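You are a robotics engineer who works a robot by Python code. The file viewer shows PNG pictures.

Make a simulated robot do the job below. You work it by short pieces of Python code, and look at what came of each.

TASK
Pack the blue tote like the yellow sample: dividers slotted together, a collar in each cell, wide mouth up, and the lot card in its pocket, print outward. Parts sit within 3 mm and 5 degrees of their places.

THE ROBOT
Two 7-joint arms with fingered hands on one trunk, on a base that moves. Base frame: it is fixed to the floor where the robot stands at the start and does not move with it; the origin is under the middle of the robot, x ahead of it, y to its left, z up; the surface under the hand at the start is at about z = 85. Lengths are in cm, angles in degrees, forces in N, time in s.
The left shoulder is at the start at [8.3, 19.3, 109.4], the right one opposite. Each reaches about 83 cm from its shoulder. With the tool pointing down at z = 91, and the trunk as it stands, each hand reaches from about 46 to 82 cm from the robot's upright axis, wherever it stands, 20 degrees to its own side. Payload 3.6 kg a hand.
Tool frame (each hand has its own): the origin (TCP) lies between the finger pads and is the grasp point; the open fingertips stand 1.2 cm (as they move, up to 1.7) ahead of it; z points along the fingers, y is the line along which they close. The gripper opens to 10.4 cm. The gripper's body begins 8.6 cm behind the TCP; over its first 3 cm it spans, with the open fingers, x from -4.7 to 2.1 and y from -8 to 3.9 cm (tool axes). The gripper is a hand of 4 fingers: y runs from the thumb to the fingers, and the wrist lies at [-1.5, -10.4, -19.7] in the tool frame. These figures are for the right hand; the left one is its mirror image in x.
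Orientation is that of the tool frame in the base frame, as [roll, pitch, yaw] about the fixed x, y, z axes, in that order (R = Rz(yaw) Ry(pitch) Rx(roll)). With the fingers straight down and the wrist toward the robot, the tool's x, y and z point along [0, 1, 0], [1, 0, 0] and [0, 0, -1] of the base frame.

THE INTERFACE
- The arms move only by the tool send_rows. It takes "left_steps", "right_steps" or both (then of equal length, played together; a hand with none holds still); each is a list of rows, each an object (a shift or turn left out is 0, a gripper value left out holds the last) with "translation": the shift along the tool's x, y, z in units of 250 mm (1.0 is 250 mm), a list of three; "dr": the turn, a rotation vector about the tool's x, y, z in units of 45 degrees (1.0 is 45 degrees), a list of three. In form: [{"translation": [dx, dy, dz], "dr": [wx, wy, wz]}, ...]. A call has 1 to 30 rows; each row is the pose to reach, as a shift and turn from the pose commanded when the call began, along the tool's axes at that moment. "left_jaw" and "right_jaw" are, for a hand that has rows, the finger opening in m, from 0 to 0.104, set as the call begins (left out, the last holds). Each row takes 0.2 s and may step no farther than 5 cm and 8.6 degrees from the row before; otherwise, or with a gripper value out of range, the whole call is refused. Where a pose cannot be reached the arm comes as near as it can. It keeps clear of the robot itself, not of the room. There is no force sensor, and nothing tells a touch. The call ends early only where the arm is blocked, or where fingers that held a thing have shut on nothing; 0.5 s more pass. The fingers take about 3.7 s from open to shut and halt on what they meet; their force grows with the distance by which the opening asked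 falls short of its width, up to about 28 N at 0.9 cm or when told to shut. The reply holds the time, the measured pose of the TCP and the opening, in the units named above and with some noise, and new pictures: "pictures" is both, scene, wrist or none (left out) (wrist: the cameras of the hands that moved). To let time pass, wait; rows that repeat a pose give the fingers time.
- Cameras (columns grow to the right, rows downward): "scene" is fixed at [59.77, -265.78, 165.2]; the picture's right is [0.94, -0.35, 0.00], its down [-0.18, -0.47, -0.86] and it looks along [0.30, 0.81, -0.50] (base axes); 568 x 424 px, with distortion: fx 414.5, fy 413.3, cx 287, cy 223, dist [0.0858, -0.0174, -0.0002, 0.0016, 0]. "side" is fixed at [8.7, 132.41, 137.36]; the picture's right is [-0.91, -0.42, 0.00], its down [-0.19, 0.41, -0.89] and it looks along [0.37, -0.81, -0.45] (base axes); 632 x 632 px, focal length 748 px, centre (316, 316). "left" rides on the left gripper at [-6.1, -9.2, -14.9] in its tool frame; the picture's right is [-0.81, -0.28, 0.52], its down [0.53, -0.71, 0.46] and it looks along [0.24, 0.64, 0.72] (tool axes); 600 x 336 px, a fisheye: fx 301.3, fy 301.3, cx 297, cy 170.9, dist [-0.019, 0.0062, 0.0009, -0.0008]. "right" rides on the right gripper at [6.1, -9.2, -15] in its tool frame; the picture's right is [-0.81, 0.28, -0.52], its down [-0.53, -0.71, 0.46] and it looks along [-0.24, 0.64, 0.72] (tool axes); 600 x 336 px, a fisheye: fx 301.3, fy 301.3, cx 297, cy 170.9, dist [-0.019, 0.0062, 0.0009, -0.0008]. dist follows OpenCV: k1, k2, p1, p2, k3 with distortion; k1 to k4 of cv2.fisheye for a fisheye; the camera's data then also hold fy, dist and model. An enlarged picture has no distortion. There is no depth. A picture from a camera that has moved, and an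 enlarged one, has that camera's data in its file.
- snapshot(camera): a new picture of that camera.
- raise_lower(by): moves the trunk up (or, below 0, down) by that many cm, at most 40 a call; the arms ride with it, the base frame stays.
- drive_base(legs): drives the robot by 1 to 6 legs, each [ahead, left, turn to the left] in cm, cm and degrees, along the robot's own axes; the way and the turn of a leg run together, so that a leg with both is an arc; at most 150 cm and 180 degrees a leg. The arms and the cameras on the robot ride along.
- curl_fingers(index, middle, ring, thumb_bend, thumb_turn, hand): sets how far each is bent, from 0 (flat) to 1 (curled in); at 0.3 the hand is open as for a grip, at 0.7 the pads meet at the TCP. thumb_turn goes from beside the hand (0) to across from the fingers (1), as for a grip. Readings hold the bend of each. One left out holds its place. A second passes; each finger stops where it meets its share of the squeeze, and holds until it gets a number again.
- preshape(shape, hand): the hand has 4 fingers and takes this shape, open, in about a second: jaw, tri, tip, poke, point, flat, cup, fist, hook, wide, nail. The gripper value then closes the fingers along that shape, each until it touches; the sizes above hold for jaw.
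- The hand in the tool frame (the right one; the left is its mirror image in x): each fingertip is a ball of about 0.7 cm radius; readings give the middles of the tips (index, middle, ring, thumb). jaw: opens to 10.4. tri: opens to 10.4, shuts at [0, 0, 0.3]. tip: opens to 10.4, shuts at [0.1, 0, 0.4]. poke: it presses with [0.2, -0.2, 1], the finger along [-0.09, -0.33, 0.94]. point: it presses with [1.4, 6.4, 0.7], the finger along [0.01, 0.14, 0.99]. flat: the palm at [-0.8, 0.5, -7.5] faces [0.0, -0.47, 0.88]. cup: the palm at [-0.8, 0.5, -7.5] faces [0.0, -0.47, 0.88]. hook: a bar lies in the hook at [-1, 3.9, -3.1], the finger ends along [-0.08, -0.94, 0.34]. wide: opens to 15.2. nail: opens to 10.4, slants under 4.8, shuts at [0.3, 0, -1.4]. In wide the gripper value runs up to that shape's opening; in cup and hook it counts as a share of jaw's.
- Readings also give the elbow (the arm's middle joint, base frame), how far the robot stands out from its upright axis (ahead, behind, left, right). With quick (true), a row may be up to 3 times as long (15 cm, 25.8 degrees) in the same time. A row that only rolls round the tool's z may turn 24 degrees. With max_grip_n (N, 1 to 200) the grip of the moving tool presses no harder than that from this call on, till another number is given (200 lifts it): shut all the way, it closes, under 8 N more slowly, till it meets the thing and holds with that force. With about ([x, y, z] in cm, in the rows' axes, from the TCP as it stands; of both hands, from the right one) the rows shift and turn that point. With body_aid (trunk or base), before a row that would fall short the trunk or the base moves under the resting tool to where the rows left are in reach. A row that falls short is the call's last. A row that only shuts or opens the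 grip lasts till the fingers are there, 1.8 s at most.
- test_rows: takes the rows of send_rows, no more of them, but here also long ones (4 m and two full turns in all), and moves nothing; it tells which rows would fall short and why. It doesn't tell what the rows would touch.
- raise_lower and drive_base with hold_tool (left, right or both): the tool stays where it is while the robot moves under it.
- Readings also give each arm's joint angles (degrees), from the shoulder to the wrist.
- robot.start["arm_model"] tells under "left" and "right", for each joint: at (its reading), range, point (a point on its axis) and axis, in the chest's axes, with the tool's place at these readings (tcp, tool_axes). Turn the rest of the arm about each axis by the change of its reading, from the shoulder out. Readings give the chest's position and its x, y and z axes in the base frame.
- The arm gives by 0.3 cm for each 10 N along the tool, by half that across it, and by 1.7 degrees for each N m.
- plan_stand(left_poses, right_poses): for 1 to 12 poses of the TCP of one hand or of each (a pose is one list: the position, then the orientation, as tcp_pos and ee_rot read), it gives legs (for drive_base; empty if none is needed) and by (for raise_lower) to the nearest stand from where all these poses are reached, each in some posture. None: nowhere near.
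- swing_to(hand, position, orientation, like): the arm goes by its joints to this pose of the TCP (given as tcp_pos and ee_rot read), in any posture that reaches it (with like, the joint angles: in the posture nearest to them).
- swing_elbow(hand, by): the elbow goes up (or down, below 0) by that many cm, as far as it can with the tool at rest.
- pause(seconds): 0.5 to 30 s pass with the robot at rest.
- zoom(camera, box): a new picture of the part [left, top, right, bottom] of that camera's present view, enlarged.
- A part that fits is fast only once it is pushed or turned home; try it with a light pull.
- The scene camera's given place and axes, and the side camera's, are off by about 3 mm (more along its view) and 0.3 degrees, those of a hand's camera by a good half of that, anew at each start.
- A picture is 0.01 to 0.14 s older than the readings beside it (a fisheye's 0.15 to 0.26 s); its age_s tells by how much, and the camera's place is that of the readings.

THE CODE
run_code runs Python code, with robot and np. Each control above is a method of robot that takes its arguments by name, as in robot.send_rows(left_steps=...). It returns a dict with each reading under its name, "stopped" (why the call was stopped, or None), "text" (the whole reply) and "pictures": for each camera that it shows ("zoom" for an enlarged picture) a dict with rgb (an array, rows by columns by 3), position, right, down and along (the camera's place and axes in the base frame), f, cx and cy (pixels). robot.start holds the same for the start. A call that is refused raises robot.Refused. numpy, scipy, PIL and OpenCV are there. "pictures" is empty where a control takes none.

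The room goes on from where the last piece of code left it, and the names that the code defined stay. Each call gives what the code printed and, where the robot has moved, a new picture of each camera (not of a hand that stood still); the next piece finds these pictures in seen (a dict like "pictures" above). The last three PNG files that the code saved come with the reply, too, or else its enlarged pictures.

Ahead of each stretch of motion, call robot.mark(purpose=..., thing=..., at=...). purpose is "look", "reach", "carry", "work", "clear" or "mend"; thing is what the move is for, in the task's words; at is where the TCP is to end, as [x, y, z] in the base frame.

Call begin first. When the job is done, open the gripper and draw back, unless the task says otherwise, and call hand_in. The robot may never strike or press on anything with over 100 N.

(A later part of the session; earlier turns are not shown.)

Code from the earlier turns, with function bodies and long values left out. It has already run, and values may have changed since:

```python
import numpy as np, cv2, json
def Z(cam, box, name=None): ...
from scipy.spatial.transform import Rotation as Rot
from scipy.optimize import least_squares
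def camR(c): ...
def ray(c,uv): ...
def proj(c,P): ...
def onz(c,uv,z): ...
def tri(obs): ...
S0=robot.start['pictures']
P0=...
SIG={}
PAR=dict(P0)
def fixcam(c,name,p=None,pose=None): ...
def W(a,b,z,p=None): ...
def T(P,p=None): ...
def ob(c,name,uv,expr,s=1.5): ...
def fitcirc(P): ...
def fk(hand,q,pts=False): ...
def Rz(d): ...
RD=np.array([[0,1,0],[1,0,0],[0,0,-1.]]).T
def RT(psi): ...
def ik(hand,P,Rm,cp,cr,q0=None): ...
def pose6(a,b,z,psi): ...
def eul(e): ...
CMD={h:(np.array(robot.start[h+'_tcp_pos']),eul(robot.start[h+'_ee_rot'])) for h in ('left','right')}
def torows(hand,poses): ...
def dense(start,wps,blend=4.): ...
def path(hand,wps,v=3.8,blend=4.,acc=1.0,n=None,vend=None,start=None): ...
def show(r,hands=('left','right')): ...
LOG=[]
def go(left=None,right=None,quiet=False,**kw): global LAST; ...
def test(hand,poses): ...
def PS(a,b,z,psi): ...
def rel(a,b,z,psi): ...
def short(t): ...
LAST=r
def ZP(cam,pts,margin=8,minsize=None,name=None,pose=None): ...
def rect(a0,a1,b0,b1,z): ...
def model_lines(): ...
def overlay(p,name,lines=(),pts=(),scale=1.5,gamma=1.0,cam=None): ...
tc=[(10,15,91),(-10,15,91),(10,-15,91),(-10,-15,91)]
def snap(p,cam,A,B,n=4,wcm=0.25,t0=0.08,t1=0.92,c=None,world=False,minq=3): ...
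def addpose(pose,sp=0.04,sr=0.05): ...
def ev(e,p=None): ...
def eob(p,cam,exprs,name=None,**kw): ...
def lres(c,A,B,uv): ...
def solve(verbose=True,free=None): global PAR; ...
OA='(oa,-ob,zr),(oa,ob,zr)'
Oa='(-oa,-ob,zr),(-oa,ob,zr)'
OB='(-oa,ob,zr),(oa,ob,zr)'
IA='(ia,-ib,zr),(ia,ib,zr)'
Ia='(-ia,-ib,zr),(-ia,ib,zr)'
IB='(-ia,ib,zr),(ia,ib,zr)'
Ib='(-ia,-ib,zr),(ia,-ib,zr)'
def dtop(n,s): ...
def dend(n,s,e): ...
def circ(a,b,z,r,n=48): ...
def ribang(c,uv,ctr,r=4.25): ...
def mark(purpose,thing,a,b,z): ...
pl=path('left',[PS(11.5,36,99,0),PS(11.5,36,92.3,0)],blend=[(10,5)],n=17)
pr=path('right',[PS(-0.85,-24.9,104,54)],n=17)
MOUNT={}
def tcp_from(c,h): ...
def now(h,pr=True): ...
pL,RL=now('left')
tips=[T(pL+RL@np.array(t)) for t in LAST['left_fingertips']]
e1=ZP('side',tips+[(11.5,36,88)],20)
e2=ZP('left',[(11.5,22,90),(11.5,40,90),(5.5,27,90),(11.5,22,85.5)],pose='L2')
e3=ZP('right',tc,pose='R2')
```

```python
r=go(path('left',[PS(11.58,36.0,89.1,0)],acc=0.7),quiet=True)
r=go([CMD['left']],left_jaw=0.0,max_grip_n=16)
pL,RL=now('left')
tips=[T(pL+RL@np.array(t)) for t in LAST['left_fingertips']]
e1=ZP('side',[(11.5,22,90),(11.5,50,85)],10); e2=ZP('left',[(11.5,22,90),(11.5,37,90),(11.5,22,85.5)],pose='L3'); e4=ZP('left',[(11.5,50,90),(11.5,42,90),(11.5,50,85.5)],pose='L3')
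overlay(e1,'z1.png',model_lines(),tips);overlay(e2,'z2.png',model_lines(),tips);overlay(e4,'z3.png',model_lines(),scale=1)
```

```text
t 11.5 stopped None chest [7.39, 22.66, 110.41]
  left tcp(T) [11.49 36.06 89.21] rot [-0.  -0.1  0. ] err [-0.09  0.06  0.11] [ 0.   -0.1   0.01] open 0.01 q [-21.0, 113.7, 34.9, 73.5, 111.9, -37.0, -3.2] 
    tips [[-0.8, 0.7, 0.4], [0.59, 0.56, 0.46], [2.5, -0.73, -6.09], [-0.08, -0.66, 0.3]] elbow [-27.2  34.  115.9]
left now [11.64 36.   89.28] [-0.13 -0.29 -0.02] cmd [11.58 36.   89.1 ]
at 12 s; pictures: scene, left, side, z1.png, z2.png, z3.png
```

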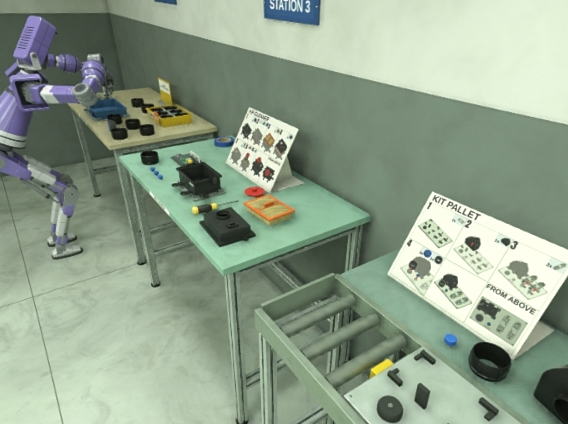

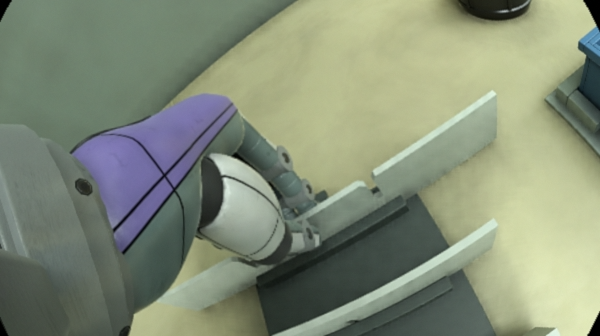

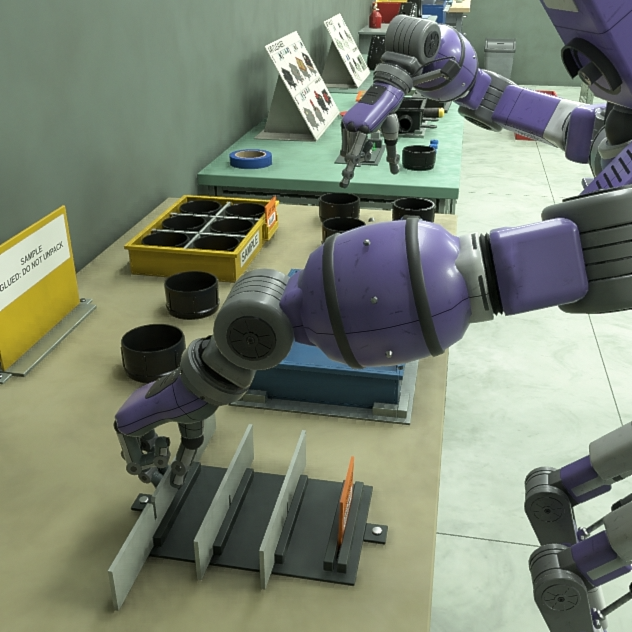

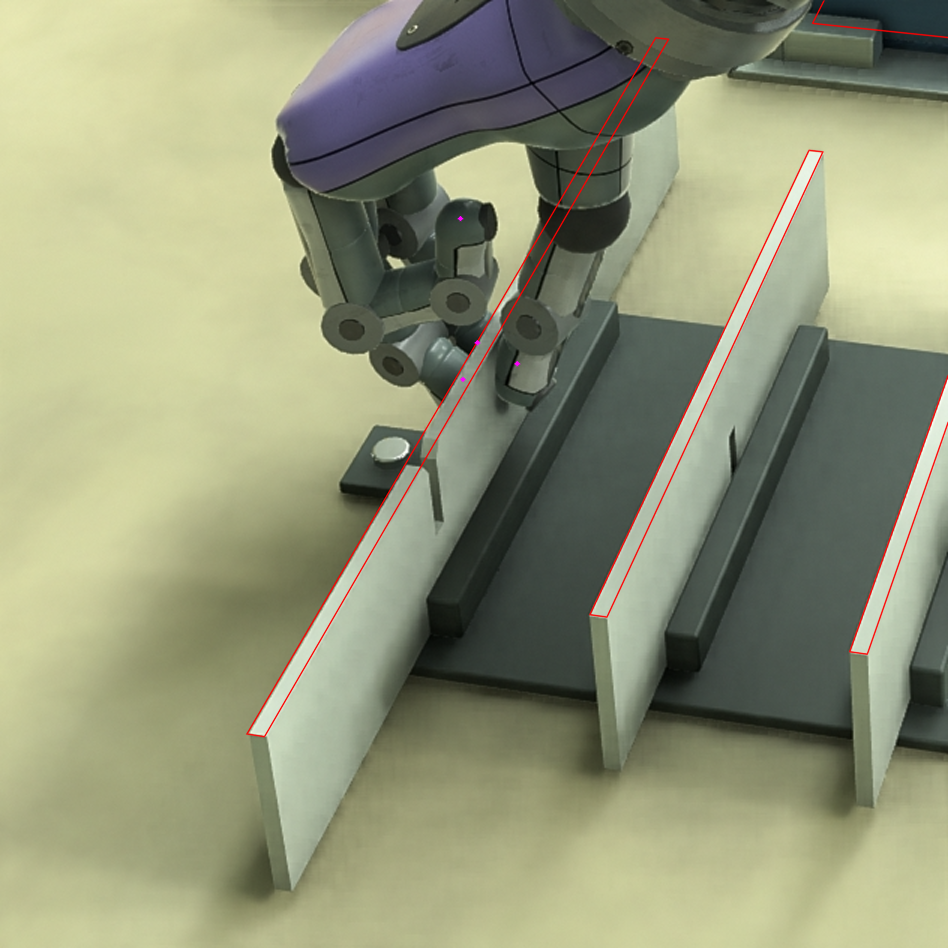

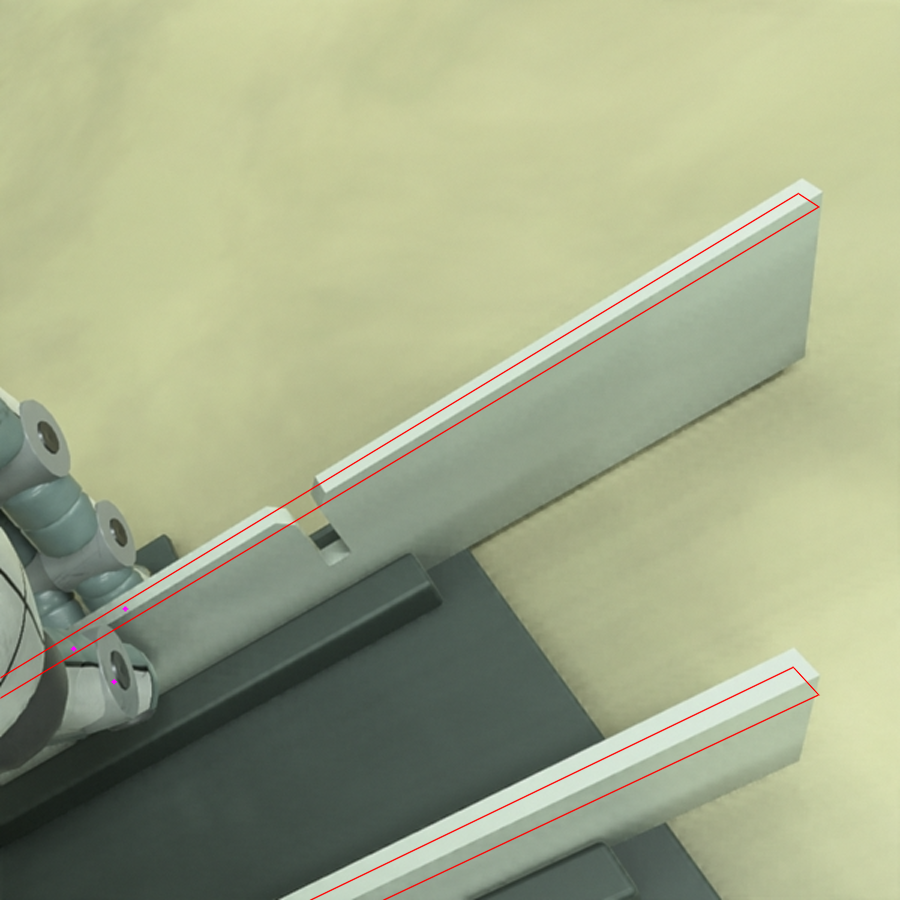

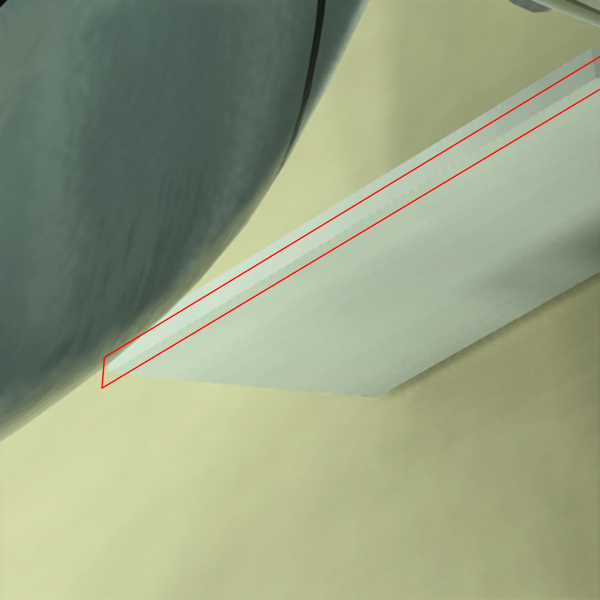

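```python
mark('carry','long divider',0.05,0,89.55)
pl=path('left',[PS(11.58,36,97.2,0),PS(0.05,0,97.2,0),PS(0.05,0,95.4,0)],blend=[(3.5,5),(4,1.5)],v=3.2,acc=0.7)
print(short(test('left',pl)))
r=go(pl)
def plate_lines(ctr,Rm,h,H=4.6,t=0.4):
    C=lambda x,y,z: tuple(np.array(ctr)+Rm@np.array([x*t/2,y*h,z*H/2]))
    L=[]
    for x in (-1,1):
        L+=[(C(x,-1,1),C(x,1,1)),(C(x,-1,-1),C(x,1,-1)),(C(x,-1,1),C(x,-1,-1)),(C(x,1,1),C(x,1,-1))]
    for y in (-1,1):
        for z in (-1,1): L.append((C(-1,y,z),C(1,y,z)))
    return L
pl_=plate_lines((0,0,94.0),np.eye(3),13.95); tl=model_lines()[:8]
allp=[(0,14,96.5),(0,-14,96.5),(0,14,89),(0,-14,87)]
f1=ZP('side',allp,5); f2=ZP('right',allp,5,pose='R2'); f3=ZP('left',[(0,-14,96.5),(0,-14,86),(0,-3,96),(8,-14,91),(-8,-14,91)],5,pose='L4')
overlay(f1,'z1.png',pl_+tl);overlay(f2,'z2.png',pl_+tl);overlay(f3,'z3.png',pl_+tl)
print(f2['position'],e3['position'],f2['along'],e3['along'])
```

```text
every row is in reach
t 15.7 stopped None chest [7.44, 22.8, 110.61]
  left tcp(T) [-0.08 -0.05 95.59] rot [0. 0. 0.] err [-0.13 -0.05  0.19] [-0.    0.    0.01] open 0.01 q [-9.2, 136.8, 47.4, 130.8, 71.6, -58.9, 90.2] 
    tips [[-0.97, 0.6, 0.4], [0.9, 0.25, 0.41], [2.6, -0.64, -6.06], [-0.02, -0.4, 0.19]] elbow [-22.2  25.6 126.1]
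[ 40.45  15.07 119.  ] [ 40.46  15.05 119.01] [ 0.474  0.504 -0.722] [ 0.473  0.505 -0.722]
at 16 s; pictures: scene, left, side, z1.png, z2.png, z3.png
```

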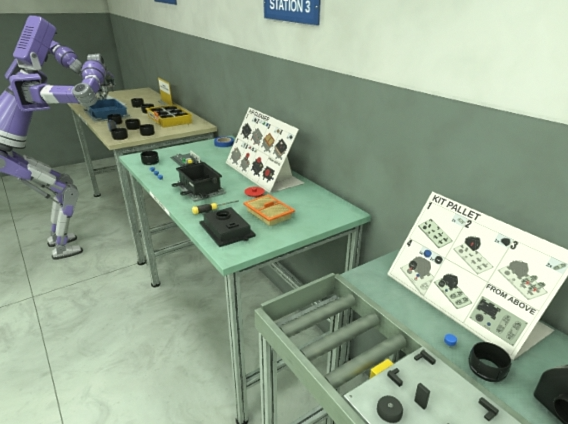

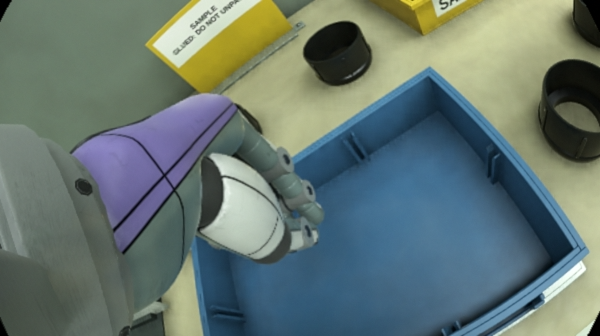

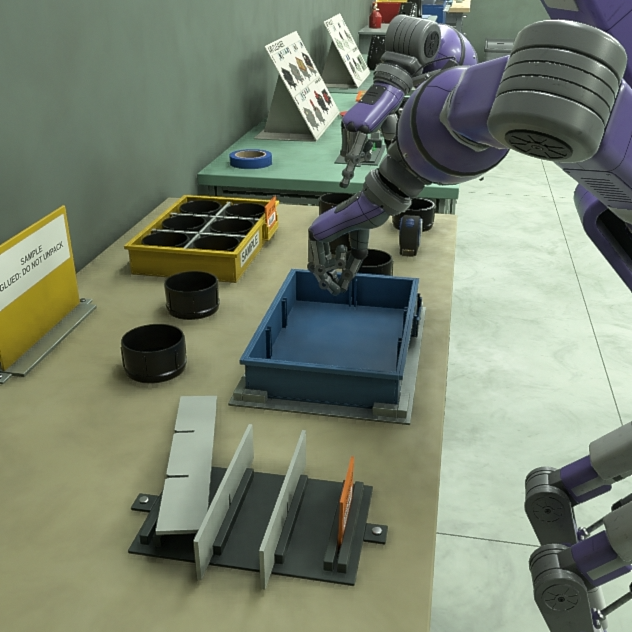

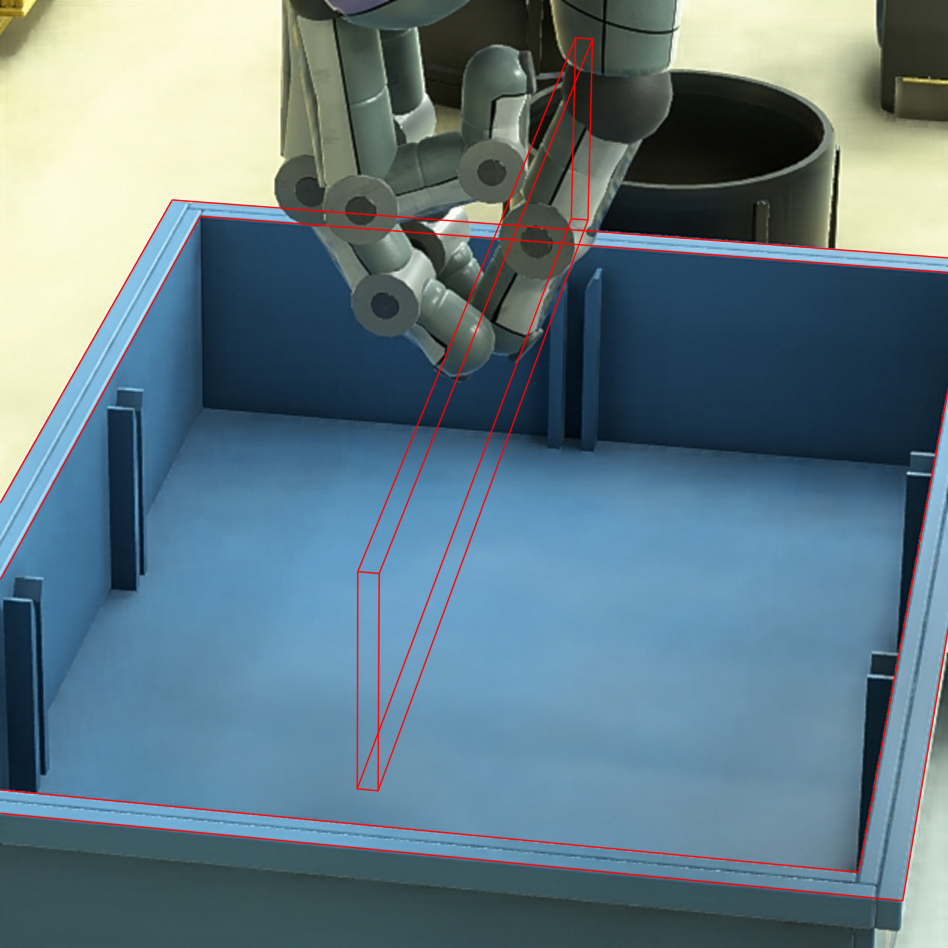

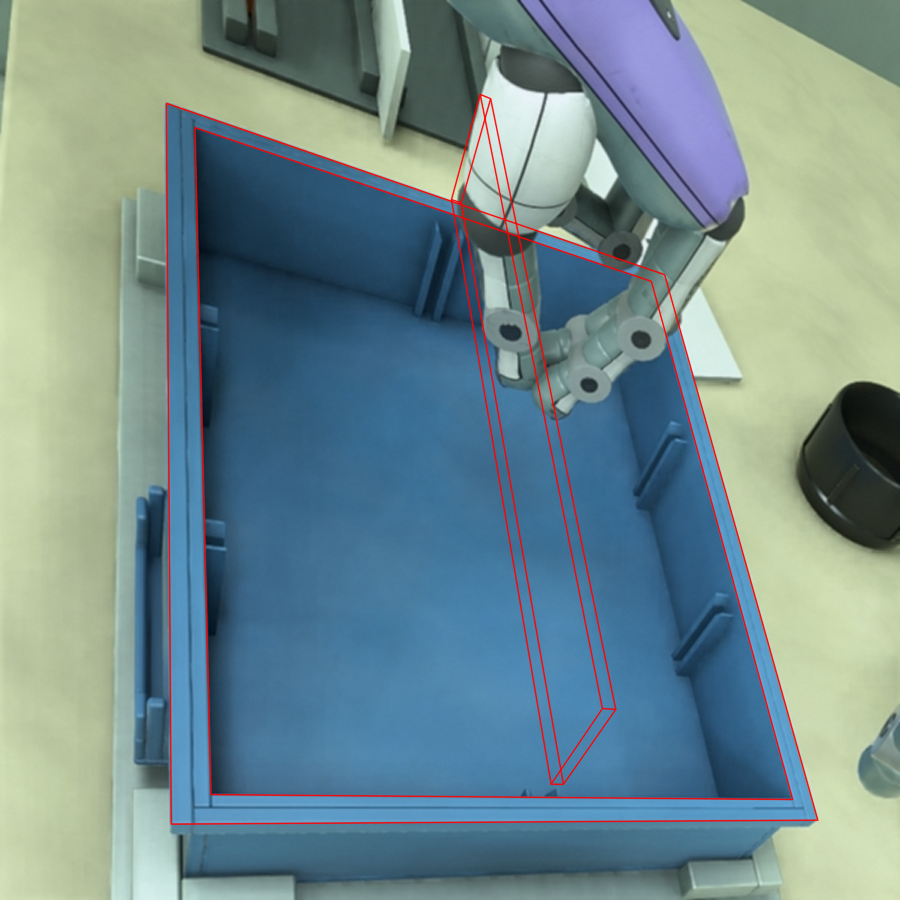

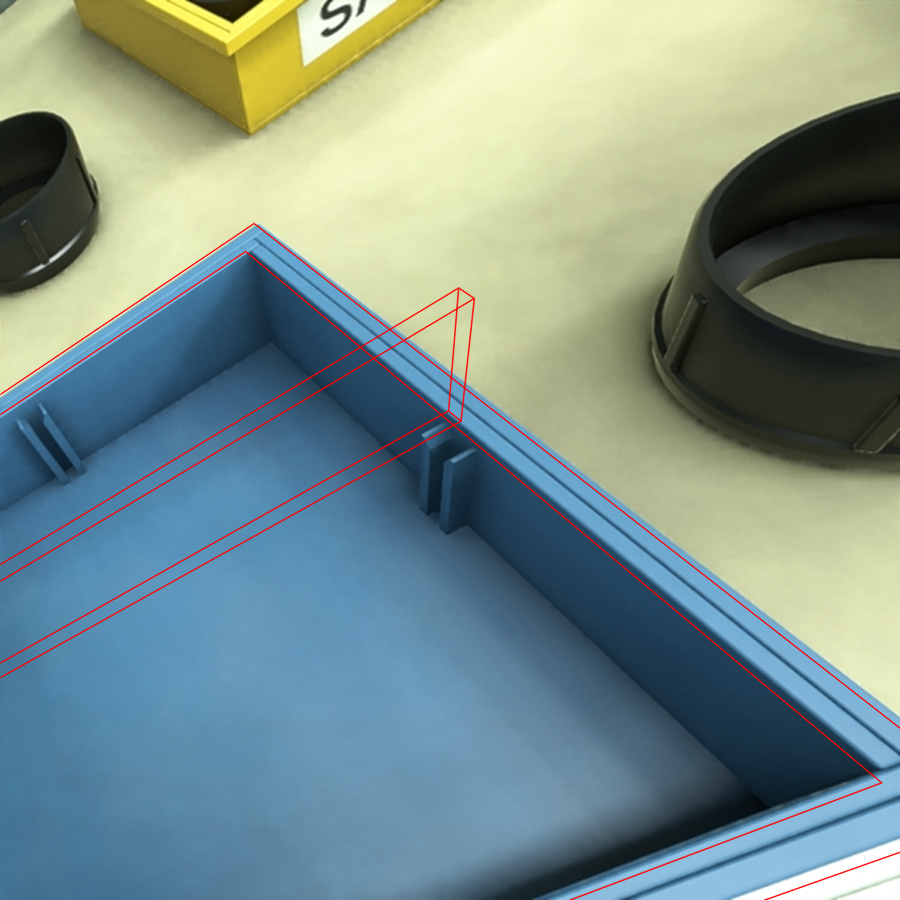

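```python
m1=Z('side',[120,385,290,560],'z1.png'); m2=Z('scene',[95,86,135,112],'z2.png'); m3=Z('side',[125,465,230,570],'z3.png')
for p in (m1,m3): p['cam']='side'
m2['cam']='scene'
print(LAST['text'])
```

```text
time: 15.7
left_tcp_pos: [44.65, 45.45, 95.59]
left_ee_rot: [-180.0, 0.0, 103.8]
left_opening: 0.01
left_shape: tri
left_bend: [0.7, 0.71, 0.99, 0.7, 1.0]
left_fingertips: [[-0.97, 0.6, 0.4], [0.9, 0.25, 0.41], [2.6, -0.64, -6.06], [-0.02, -0.4, 0.19]]
left_joint angles: [-9.2, 136.8, 47.4, 130.8, 71.6, -58.9, 90.2]
left_elbow: [17.07, 65.05, 126.12]
right_tcp_pos: [49.72, 21.3, 104.0]
right_ee_rot: [179.8, 0.1, 157.6]
right_opening: 9.88
right_shape: tip
right_bend: [0.31, 0.93, 0.95, 0.3, 0.97]
right_fingertips: [[-0.04, 5.8, 0.17], [-0.84, -0.34, -4.72], [-2.54, -0.74, -5.44], [-0.01, -6.01, 0.23]]
right_joint angles: [122.6, 53.0, -61.4, 115.3, 95.9, -78.9, 9.9]
right_elbow: [38.83, -13.64, 111.01]
left joints allow a turn about the tool's z of: [150.0, -50.0]
trunk travel left (down, up): [-32.5, 21.1]
robot x, y, heading: [1.29, 21.19, 13.3]
stands out: [53.0, 27.9, 46.6, 50.0]
chest position: [7.44, 22.8, 110.61]
chest axes: [[0.8166, 0.1938, -0.5437], [-0.2309, 0.973, 0.0], [0.529, 0.1255, 0.8393]]
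at 16 s; pictures: z1.png, z2.png, z3.png
```

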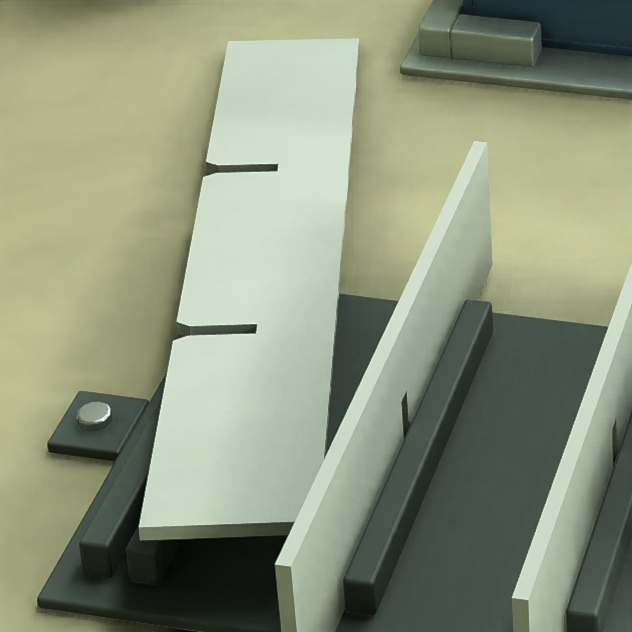

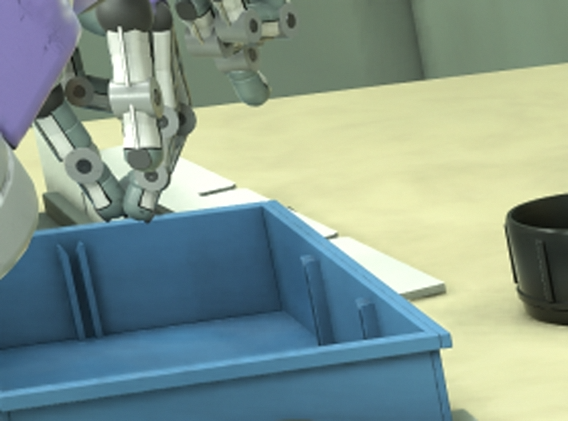

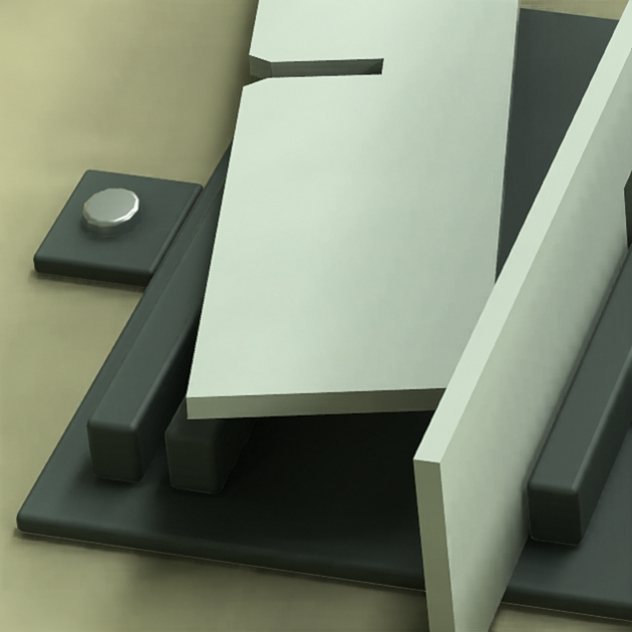

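```python
def fitplate(obs,c0,R0):
    cams=[fixcam(p,p['cam']) for p,_,_ in obs]
    def f(x):
        Rm=Rot.from_rotvec(x[3:]).as_matrix()@R0
        return np.concatenate([proj(c,W(*(x[:3]+Rm@np.array(q))))[0]-np.array(uv) for c,(p,q,uv) in zip(cams,obs)])
    s=least_squares(f,np.r_[c0,0,0,0],loss='soft_l1'); Rm=Rot.from_rotvec(s.x[3:]).as_matrix()@R0
    print('ctr',s.x[:3].round(2),'res',s.fun.round(1)); return s.x[:3],Rm
Rflat=Rot.from_euler('y',90,degrees=True).as_matrix()
DC,DR=fitplate([(m1,(-.2,-13.95,2.3),(228,41)),(m1,(-.2,-13.95,-2.3),(358.5,38.5)),(m3,(-.2,13.95,2.3),(187,398)),(m3,(.2,13.95,2.3),(188,419)),
  (m1,(-.2,-5.3,2.3),(206,162)),(m1,(-.2,-4.2,2.3),(203,177)),(m3,(-.2,4.2,2.3),(249,55)),(m3,(-.2,5.3,2.3),(243,86)),(m3,(-.2,4.45,-0.1),(384,58)),(m1,(-.2,-5.05,-0.1),(278,163.5)),
  (m2,(-.2,-13.95,2.3),(443,284)),(m2,(-.2,-4.2,2.3),(337,236)),(m2,(-.2,5.3,2.3),(234,185)),(f2,(-.2,-13.95,2.3),(494,252))],(11,30,86.5),Rflat)
print(DR)
for y in (-13.95,0,13.95):
    print([ (DC+DR@np.array([0,y,z])).round(2) for z in (-2.3,2.3)])
overlay(m1,'z1.png',plate_lines(DC,DR,13.95));overlay(m2,'z2.png',plate_lines(DC,DR,13.95))
cs=fixcam(m1,'side')
print('rack base',T(onz(cs,(38,598),85.4)),T(onz(cs,(340,294),85.4)),'rail',T(onz(cs,(82,574),85.4)),T(onz(cs,(110,577),85.4)),T(onz(cs,(130,582),85.4)),T(onz(cs,(158,584),85.4)),T(onz(cs,(80,544),86.6)),T(onz(cs,(492,302),86.6)))
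```

```text
ctr [11.88 29.02 86.69] res [-0.   0.8  0.1  0.4 -0.6 -0.1 -0.1  0.4  0.  -0.4 -0.1  1.4  0.4 -0.8  0.   2.9  2.8 -0.4  2.2 -0.1  2.9 -1.9  0.9 -4.8  1.9 -1.9  1.6  0.6]
[[-0.002 -0.271  0.963]
 [ 0.106  0.957  0.269]
 [-0.994  0.103  0.027]]
[array([13.44, 15.05, 85.2 ]), array([17.87, 16.29, 85.32])]
[array([ 9.67, 28.41, 86.63]), array([14.1 , 29.64, 86.75])]
[array([ 5.89, 41.76, 88.07]), array([10.32, 43.  , 88.19])]
rack base [13.459 42.967 85.4  ] [ 9.589 29.103 85.4  ] rail [12.662 41.912 85.4  ] [11.881 41.877 85.4  ] [11.284 41.952 85.4  ] [10.522 41.882 85.4  ] [12.528 42.048 86.6  ] [ 4.443 30.084 86.6  ]
at 16 s; pictures: z1.png, z2.png
```

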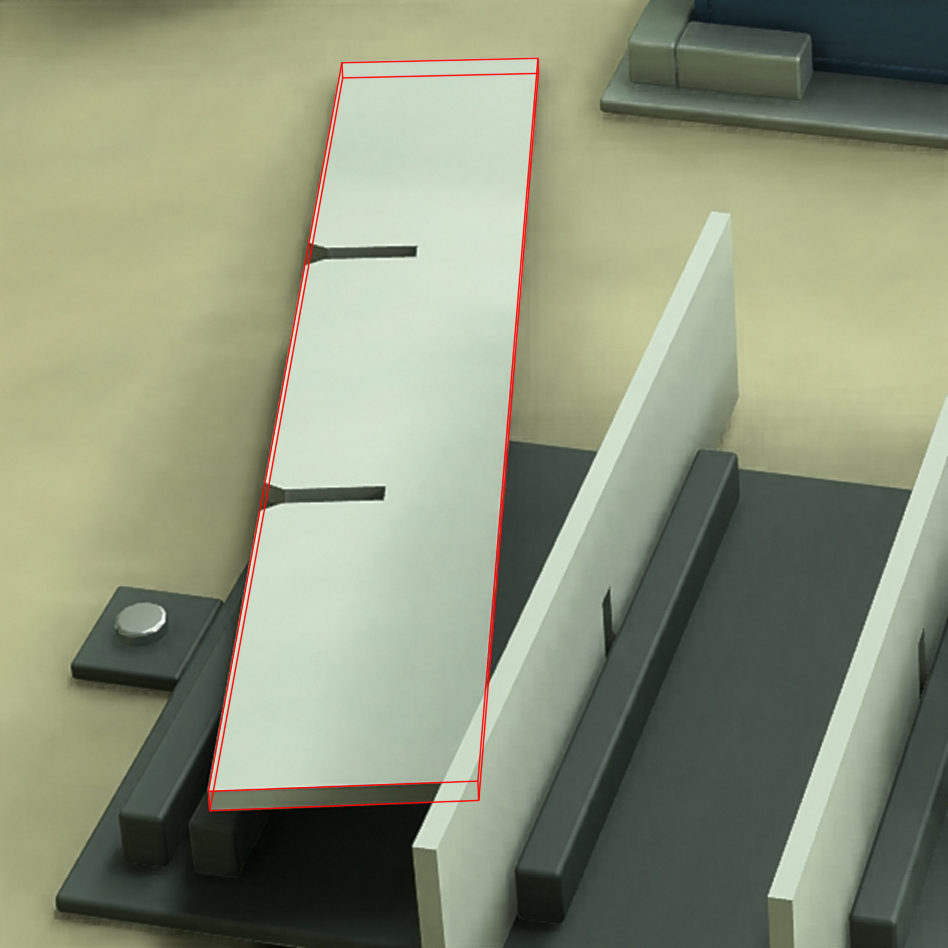

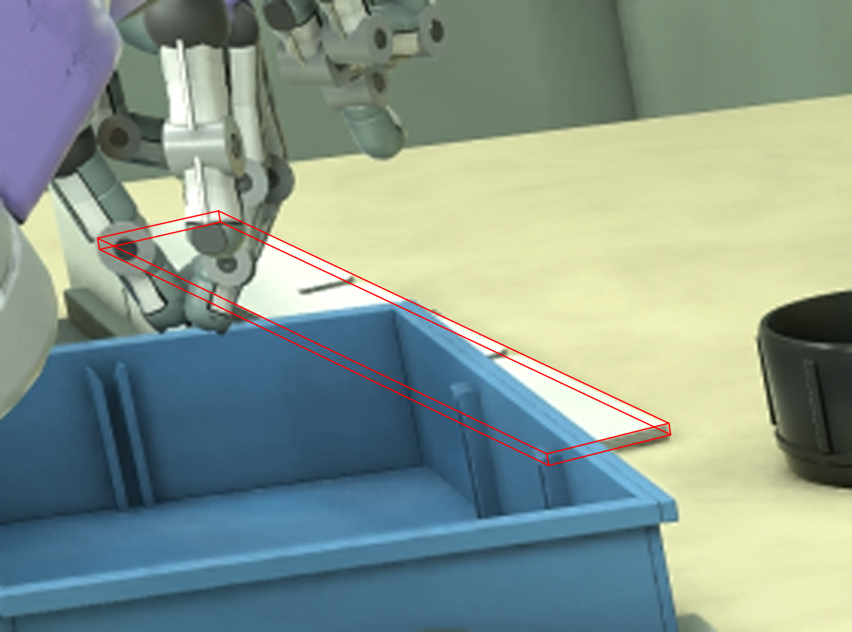

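```python
for c_,l in LOG[-3:]: print(l['time'],l['left_bend'],l['left_opening'],l['left_fingertips'])
def RW(Rt): return Rz(PAR['th'])@Rt
def Ry(d): return Rot.from_euler('y',d,degrees=True).as_matrix()
def Rx(d): return Rot.from_euler('x',d,degrees=True).as_matrix()
Rg=DR@Rflat.T@RD
def chest(): return np.array(LAST['chest position']),np.array(LAST['chest axes']).T
cp,cr=chest()
print('grasp',ik('left',W(*DC),RW(Rg),cp,cr), ik('left',W(*DC),RW(Rg),cp,cr,LAST['left_joint angles']))
pre=[(W(0,5,99),RT(0)),(W(*(DC+[0,0,7])),RW(Rg)),(W(*DC),RW(Rg)),(W(*(DC+[0,0,10])),RW(Rg))]
print(short(test('left',pre)))
for pos in [(0,0,104),(8,0,104),(8,-8,104),(14,0,106),(0,0,100)]:
  for yaw in (0,-20,20):
    Rh=Rz(yaw)@Ry(-90)@RD
    q,e,m=ik('left',W(*pos),RW(Rh),cp,cr); Pj=cp+fk('left',q,True)[2]@cr.T
    Rr=Rz(yaw)@Rx(15)@RD; pr_=np.array(pos)+Rz(yaw)@[0,-2.8,1]
    q2,e2_,m2_=ik('right',W(*pr_),RW(Rr),cp,cr,LAST['right_joint angles'])
    print(pos,yaw,q.round(),round(e,1),round(m),'elbow',T(Pj[3]).round(),'| R',q2.round(),round(e2_,1),round(m2_))
    print('     L:',short(test('left',pre+[(W(*pos),RW(Rh))]))[:150])
```

```text
9.6 [0.62, 0.62, 0.95, 0.62, 1.0] 2.18 [[-0.94, 1.78, 0.41], [0.87, 1.74, 0.46], [2.46, -0.65, -5.5], [0.02, -1.97, 0.28]]
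11.5 [0.7, 0.7, 0.99, 0.7, 1.0] 0.01 [[-0.8, 0.7, 0.4], [0.59, 0.56, 0.46], [2.5, -0.73, -6.09], [-0.08, -0.66, 0.3]]
15.7 [0.7, 0.71, 0.99, 0.7, 1.0] 0.01 [[-0.97, 0.6, 0.4], [0.9, 0.25, 0.41], [2.6, -0.64, -6.06], [-0.02, -0.4, 0.19]]
grasp (array([ 76.58 ,  58.829, -30.405,  92.482,  42.32 , -77.576,  31.253]), np.float64(0.000226660234200508), np.float64(37.4243313476688)) (array([-18.751, 122.332,  27.947,  92.494,  68.897, -39.636,  60.487]), np.float64(0.0002390477181914608), np.float64(24.668434847311673))
every row is in reach
(0, 0, 104) 0 [ 19.  -4.  -9. 140.  75.   3. -85.] 0.0 4 elbow [-44.   3.  79.] | R [139.  15. -80. 108.  71. -88.  98.] 0.0 27
     L: left hand would fall short: row 5 (row 5: joint 4 at its end (1 is at the shoulder); short by 14.3 cm and 40.0 degrees; another posture of the arm rea
(0, 0, 104) -20 [ 22.   7.   2. 138. 104. -12. -86.] 0.0 6 elbow [-43.  10.  79.] | R [147.   8. -86. 106.  76. -96. 121.] 0.0 19
     L: every row is in reach
(0, 0, 104) 20 [  21.  -10.  -21.  135. -119.  -24.   85.] 0.0 9 elbow [-44.  -0.  79.] | R [132.  18. -74. 104.  74. -80.  72.] 0.0 35
     L: left hand would fall short: row 5 (row 5: joint 4 at its end (1 is at the shoulder); short by 14.1 cm and 38.0 degrees; another posture of the arm rea
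(8, 0, 104) 0 [ 34.  -7.  -5. 126.  51.   0. -59.] 0.0 16 elbow [-37.   2.  79.] | R [134.  12. -78.  91.  67. -84.  84.] 0.0 31
     L: every row is in reach
(8, 0, 104) -20 [ 37.   6.   1. 123. 105. -13. -88.] 0.0 21 elbow [-35.  10.  79.] | R [141.   7. -86.  90.  69. -92. 107.] 0.0 23
     L: every row is in reach
(8, 0, 104) 20 [  38.   -3.  -21.  121. -105.  -32.   78.] 0.0 20 elbow [-34.   3.  79.] | R [130.  14. -74.  85.  74. -75.  57.] 0.0 37
     L: left hand would fall short: row 5 (row 5: joint 1, 6 at its end (1 is at the shoulder); short by 0.9 cm and 3.0 degrees; another posture of the arm re
(8, -8, 104) 0 [ 34. -13. -17. 121.  59.   8. -79.] 0.0 10 elbow [-36.  -2.  79.] | R [133.  26. -76. 100.  69. -84.  79.] 0.0 31
     L: every row is in reach
(8, -8, 104) -20 [ 40.   7. -16. 122.  63.   2. -54.] 0.0 22 elbow [-33.   9.  79.] | R [140.  21. -84. 102.  69. -92. 104.] 0.0 23
     L: every row is in reach
(8, -8, 104) 20 [  39.  -13.  -28.  113. -118.  -36.   81.] 0.0 10 elbow [-34.  -2.  80.] | R [127.  26. -69.  93.  77. -77.  52.] 0.0 38
     L: left hand would fall short: row 5 (row 5: joint 1, 2, 6 at its end (1 is at the shoulder); short by 6.7 cm and 16.0 degrees; another posture of the ar
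(14, 0, 106) 0 [ 46.  -4.  -5. 115. -69.  -3.  62.] 0.0 19 elbow [-30.   3.  80.] | R [134.   7. -75.  72.  67. -81.  70.] 0.0 30
     L: every row is in reach
(14, 0, 106) -20 [ 51.  23. -14. 112.  63.   7. -35.] 0.0 32 elbow [-28.  18.  83.] | R [140.   2. -83.  72.  66. -89.  93.] 0.0 25
     L: every row is in reach
(14, 0, 106) 20 [  48.  -11.  -13.  110. -109.  -24.   82.] 0.0 12 elbow [-29.  -0.  81.] | R [131.   6. -70.  64.  75. -75.  42.] 0.0 29
     L: every row is in reach
(0, 0, 100) 0 [ 17.   7. -14. 134.  56.  17. -62.] 0.0 10 elbow [-45.   9.  79.] | R [135.  15. -83. 111.  66. -86. 101.] 0.0 29
     L: left hand would fall short: row 5 (row 5: joint 4 at its end (1 is at the shoulder); short by 13.0 cm and 37.0 degrees; another posture of the arm rea
(0, 0, 100) -20 [  19.   -1.    6.  132.  119.  -23. -106.] 0.0 12 elbow [-45.   6.  79.] | R [143.   8. -89. 109.  71. -95. 125.] 0.0 20
     L: every row is in reach
(0, 0, 100) 20 [ 17.  -9. -19. 129.  44.  28. -76.] 0.0 14 elbow [-46.   0.  79.] | R [129.  20. -78. 107.  70. -76.  75.] 0.0 37
     L: left hand would fall short: row 5 (row 5: joint 1, 4, 6 at its end (1 is at the shoulder); short by 7.7 cm and 21.0 degrees; another posture of the ar
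at 16 s; pictures: scene, side
```

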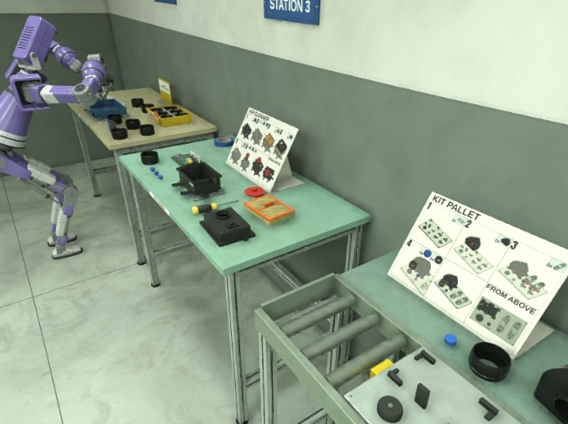

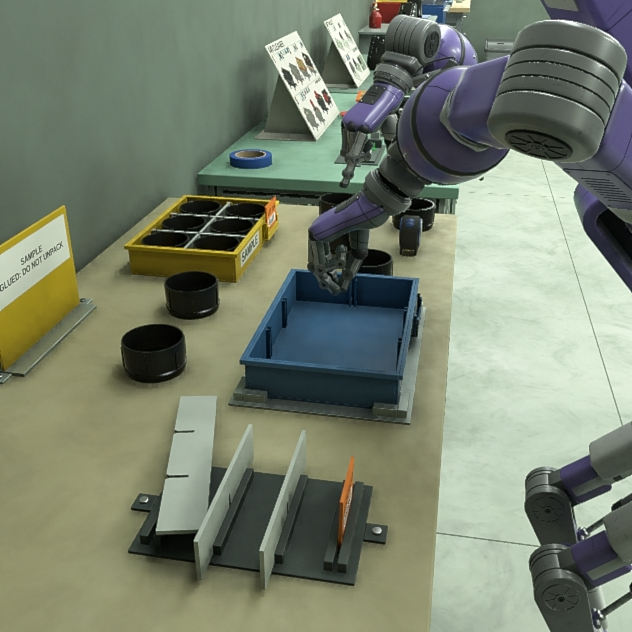

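```python
GP=DC+DR@np.array([-0.5,1.1,0.0])
mark('mend','long divider',*GP)
pl=path('left',[(W(*(GP+[0,0,8.5])),RW(Rg)),(W(*(GP+DR@[-2.2,0,0])),RW(Rg))],blend=[(6,3)],v=3.4,acc=0.8)
print(short(test('left',pl)))
r=go(pl,left_jaw=0.058)
def tcp(h): return np.array(LAST[h+'_tcp_pos']),eul(LAST[h+'_ee_rot'])
def tipsT(h):
    p,Rm=tcp(h); return [T(p+Rm@np.array(t)) for t in LAST[h+'_fingertips']]
now('left'); tips=tipsT('left'); print(np.array(tips))
e1=ZP('side',[tips[0],tips[1],tips[3],GP-[0,0,2]],15); e2=ZP('left',[tips[0],tips[1],tips[3],GP],25); e3=ZP('right',[tips[0],tips[1],tips[3],GP],15,pose='R2')
PL=plate_lines(DC,DR,13.95)+model_lines()[16:]
overlay(e1,'z1.png',PL,tips);overlay(e2,'z2.png',PL,tips);overlay(e3,'z3.png',PL,tips)
```

```text
every row is in reach
t 19.3 stopped None chest [7.49, 22.65, 110.5]
  left tcp(T) [11.44 29.77 89.63] rot [ 5.6 -1.5 15.6] err [-0.15 -0.02  0.14] [-0.3  -0.05 -0.08] open 5.76 q [-15.8, 118.8, 31.8, 92.7, 72.3, -44.7, 53.3] 
    tips [[-0.92, 3.61, 0.42], [0.97, 3.58, 0.42], [2.57, -0.69, -5.49], [-0.06, -3.65, 0.36]] elbow [-25.6  32.6 118.4]
left now [11.53 29.85 89.7 ] [ 5.72 -1.45 15.59] cmd [11.59 29.79 89.49]
[[15.164 29.897 89.216]
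 [14.626 31.699 89.4  ]
 [10.09  31.49  95.325]
 [ 7.941 28.767 89.171]]
at 19 s; pictures: scene, left, side, z1.png, z2.png, z3.png
```

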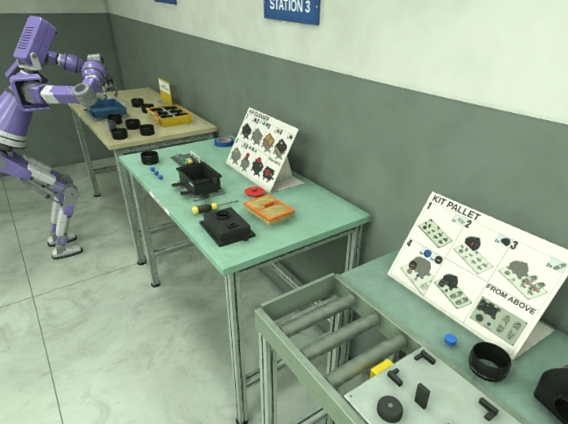

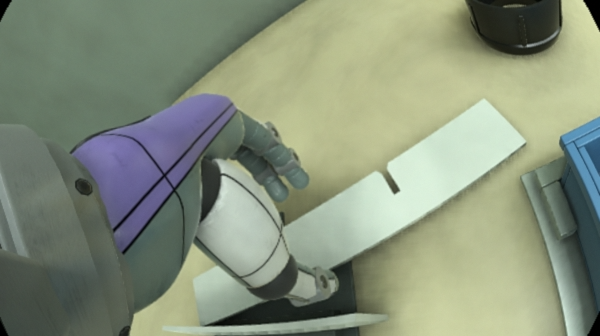

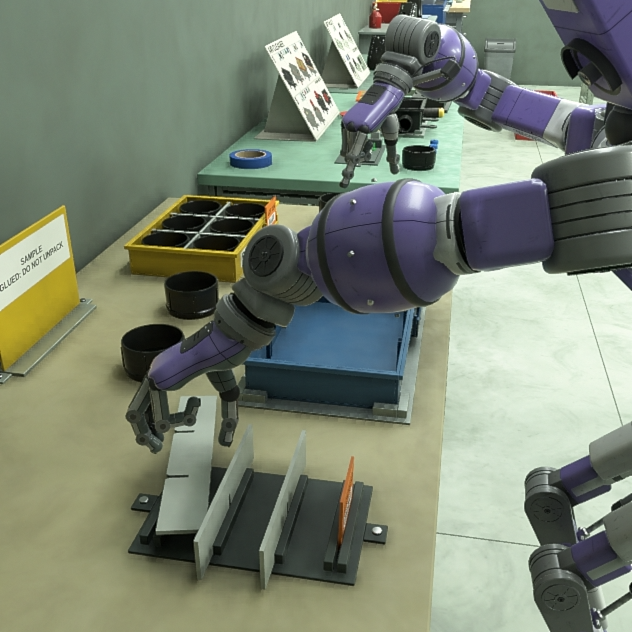

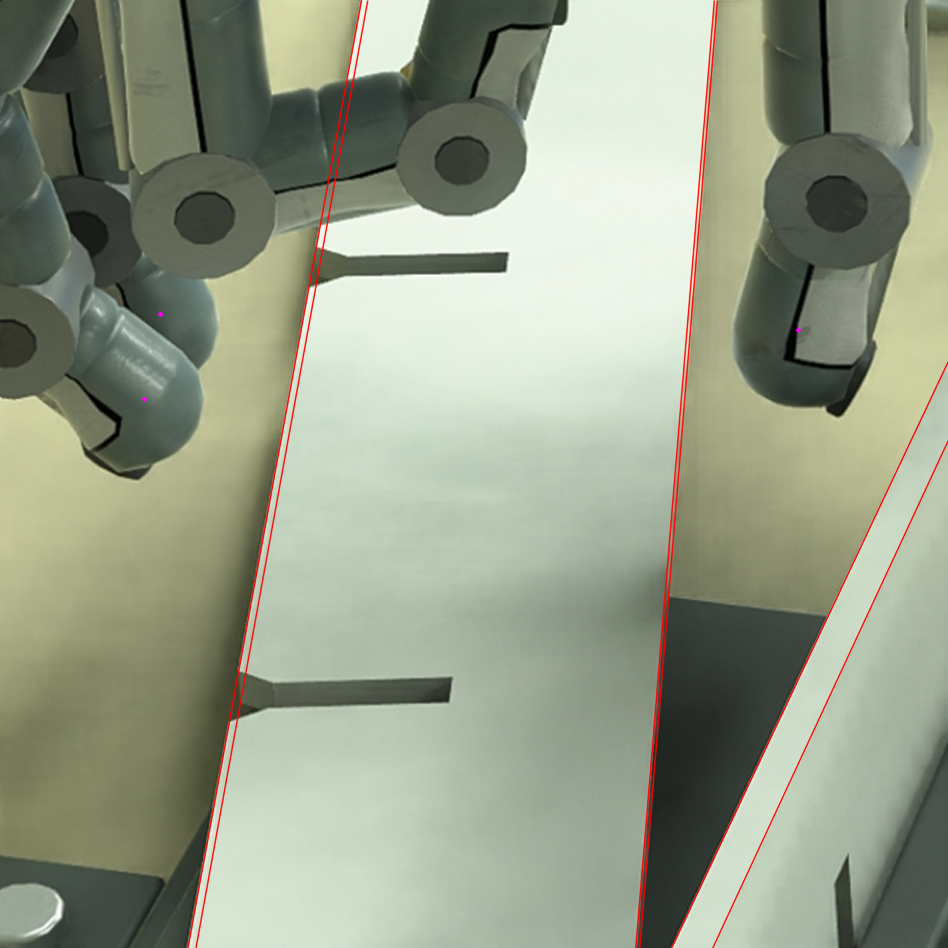

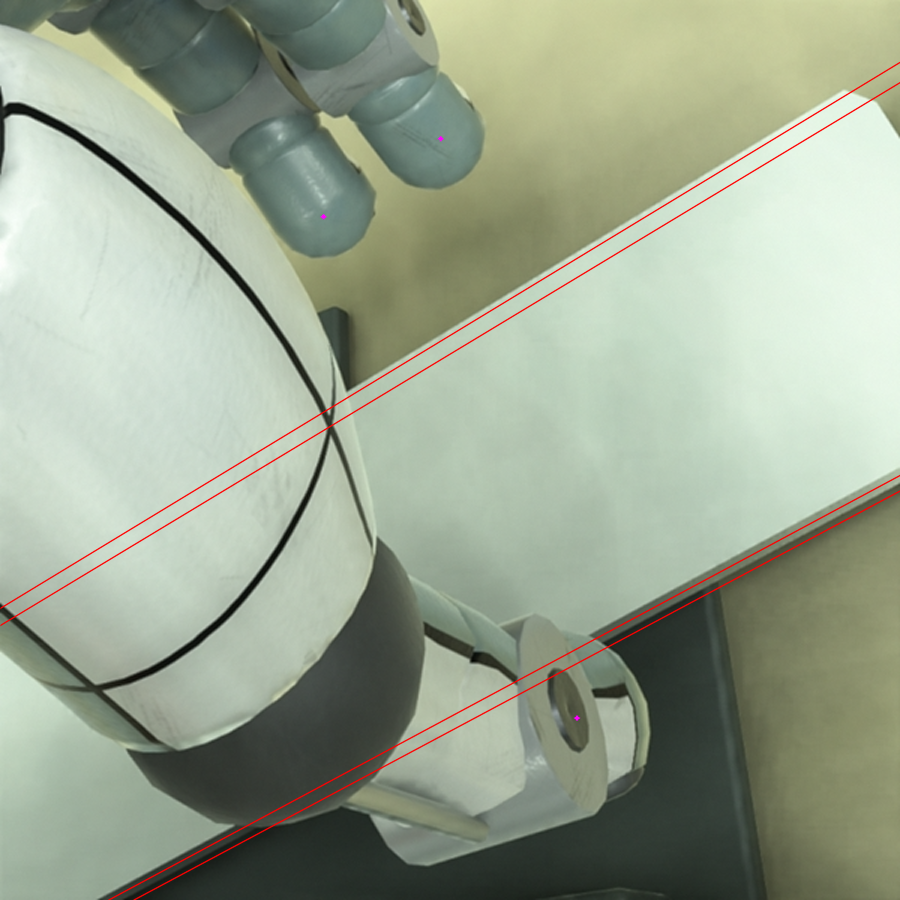

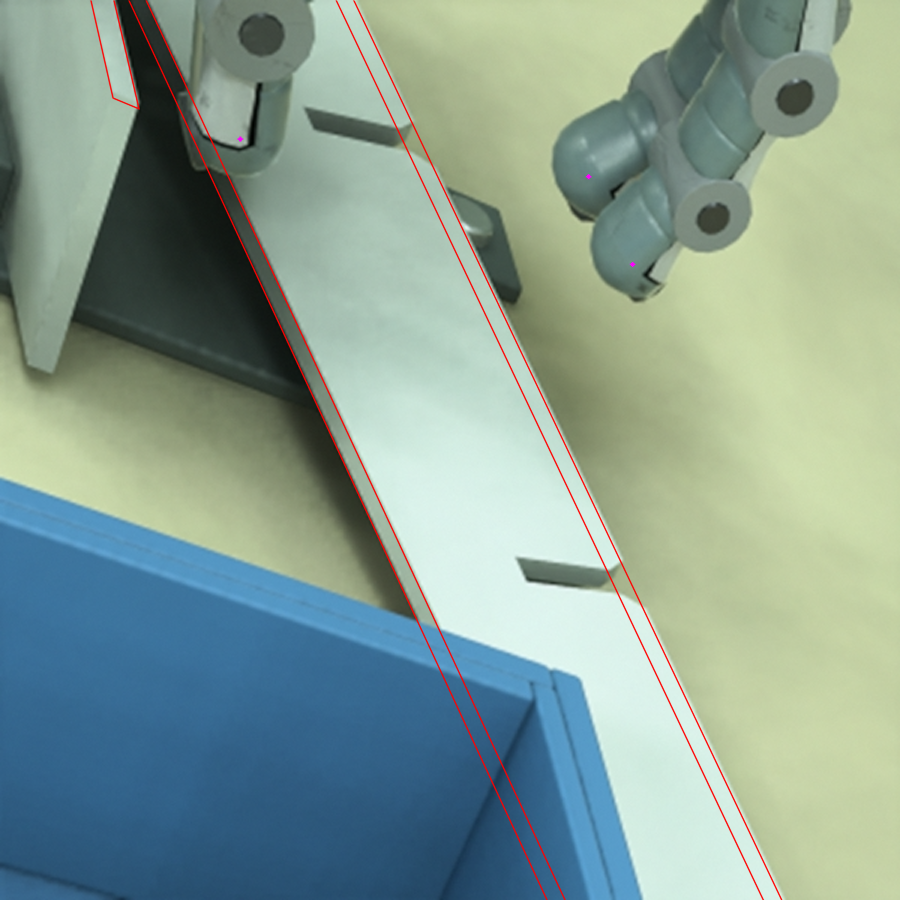

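```python
def triT(*o): 
    P,res=tri([(fixcam(p,p['cam']),np.array(uv)/1.5) for p,uv in o]); return T(P).round(2),res
for nm,t,o in [('index',tips[0],((e1,(158,318)),(e3,(637,248)))),('middle',tips[1],((e1,(140,405)),(e3,(598,162)))),('thumb',tips[3],((e1,(802,338)),(e3,(238,127))))]:
    P,res=triT(*o); print(nm,P,res,'diff',(P-t).round(2),'plate',(DR.T@(P-DC)).round(2),(DR.T@(t-DC)).round(2))
P,res=triT((e1,(509,253)),(e3,(526,581))); print(DR.T@(P-DC),res)
P,res=triT((e1,(452,678)),(e3,(314,129))); print(DR.T@(P-DC),res)
print(e3['position'],f2['position'])
```

```text
index [15.16 30.11 89.36] [0.07 0.07] diff [-0.    0.21  0.14] plate [-2.54  0.43  3.52] [-2.42  0.21  3.46]
middle [14.68 31.91 89.54] [0.11 0.11] diff [0.05 0.21 0.14] plate [-2.53  2.3   3.55] [-2.41  2.1   3.43]
thumb [ 7.88 28.95 89.22] [0.04 0.04] diff [-0.06  0.18  0.05] plate [-2.51  1.27 -3.8 ] [-2.48  1.07 -3.8 ]
[-0.255 -4.914 -0.054] [0.01 0.01]
[-0.266  4.603 -0.047] [0.01 0.01]
[ 40.46  15.07 119.01] [ 40.45  15.07 119.  ]
at 19 s; pictures: none, as the robot has not moved
```

```python
def shifted(h,d,dR=None,base=None):
    p,Rm=base or CMD[h]; A=Rz(PAR['th'])
    return (p+A@np.array(d,float), Rm if dR is None else A@dR@A.T@Rm)
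r=go(path('left',[shifted('left',DR@[2.5,-0.2,0.09])],acc=0.6))
r=go([CMD['left']],left_jaw=0.0,max_grip_n=7); print(r['left_bend'])
tips=tipsT('left')
e1=ZP('side',[tips[0],tips[1],tips[3],GP+[0,0,2]],15); e2=ZP('left',[tips[0],tips[1],tips[3],GP],25); e3=ZP('right',[tips[0],tips[1],tips[3],GP],10,pose='R2')
overlay(e1,'z1.png',PL,tips);overlay(e2,'z2.png',PL,tips);overlay(e3,'z3.png',PL,tips)
```

```text
t 20.6 stopped None chest [7.48, 22.65, 110.5]
  left tcp(T) [11.57 29.85 87.17] rot [ 5.7 -1.6 15.7] err [-0.15 -0.04  0.18] [-0.18 -0.12  0.01] open 5.76 q [-19.3, 119.4, 31.4, 92.0, 69.6, -41.8, 56.4] 
    tips [[-0.92, 3.61, 0.42], [0.97, 3.58, 0.42], [2.57, -0.69, -5.49], [-0.06, -3.65, 0.36]] elbow [-25.   32.5 117.5]
t 22.1 stopped None chest [7.49, 22.65, 110.5]
  left tcp(T) [11.59 29.81 87.17] rot [ 5.7 -1.5 15.6] err [-0.14 -0.08  0.18] [-0.21 -0.02 -0.08] open 4.11 q [-19.3, 119.4, 31.4, 92.0, 69.5, -41.8, 56.4] 
    tips [[-0.83, 2.76, 0.4], [0.88, 2.71, 0.43], [2.54, -0.73, -6.04], [0.04, -2.93, 0.26]] elbow [-25.   32.5 117.5]
[0.54, 0.54, 0.98, 0.54, 1.0]
at 22 s; pictures: scene, left, side, z1.png, z2.png, z3.png
```

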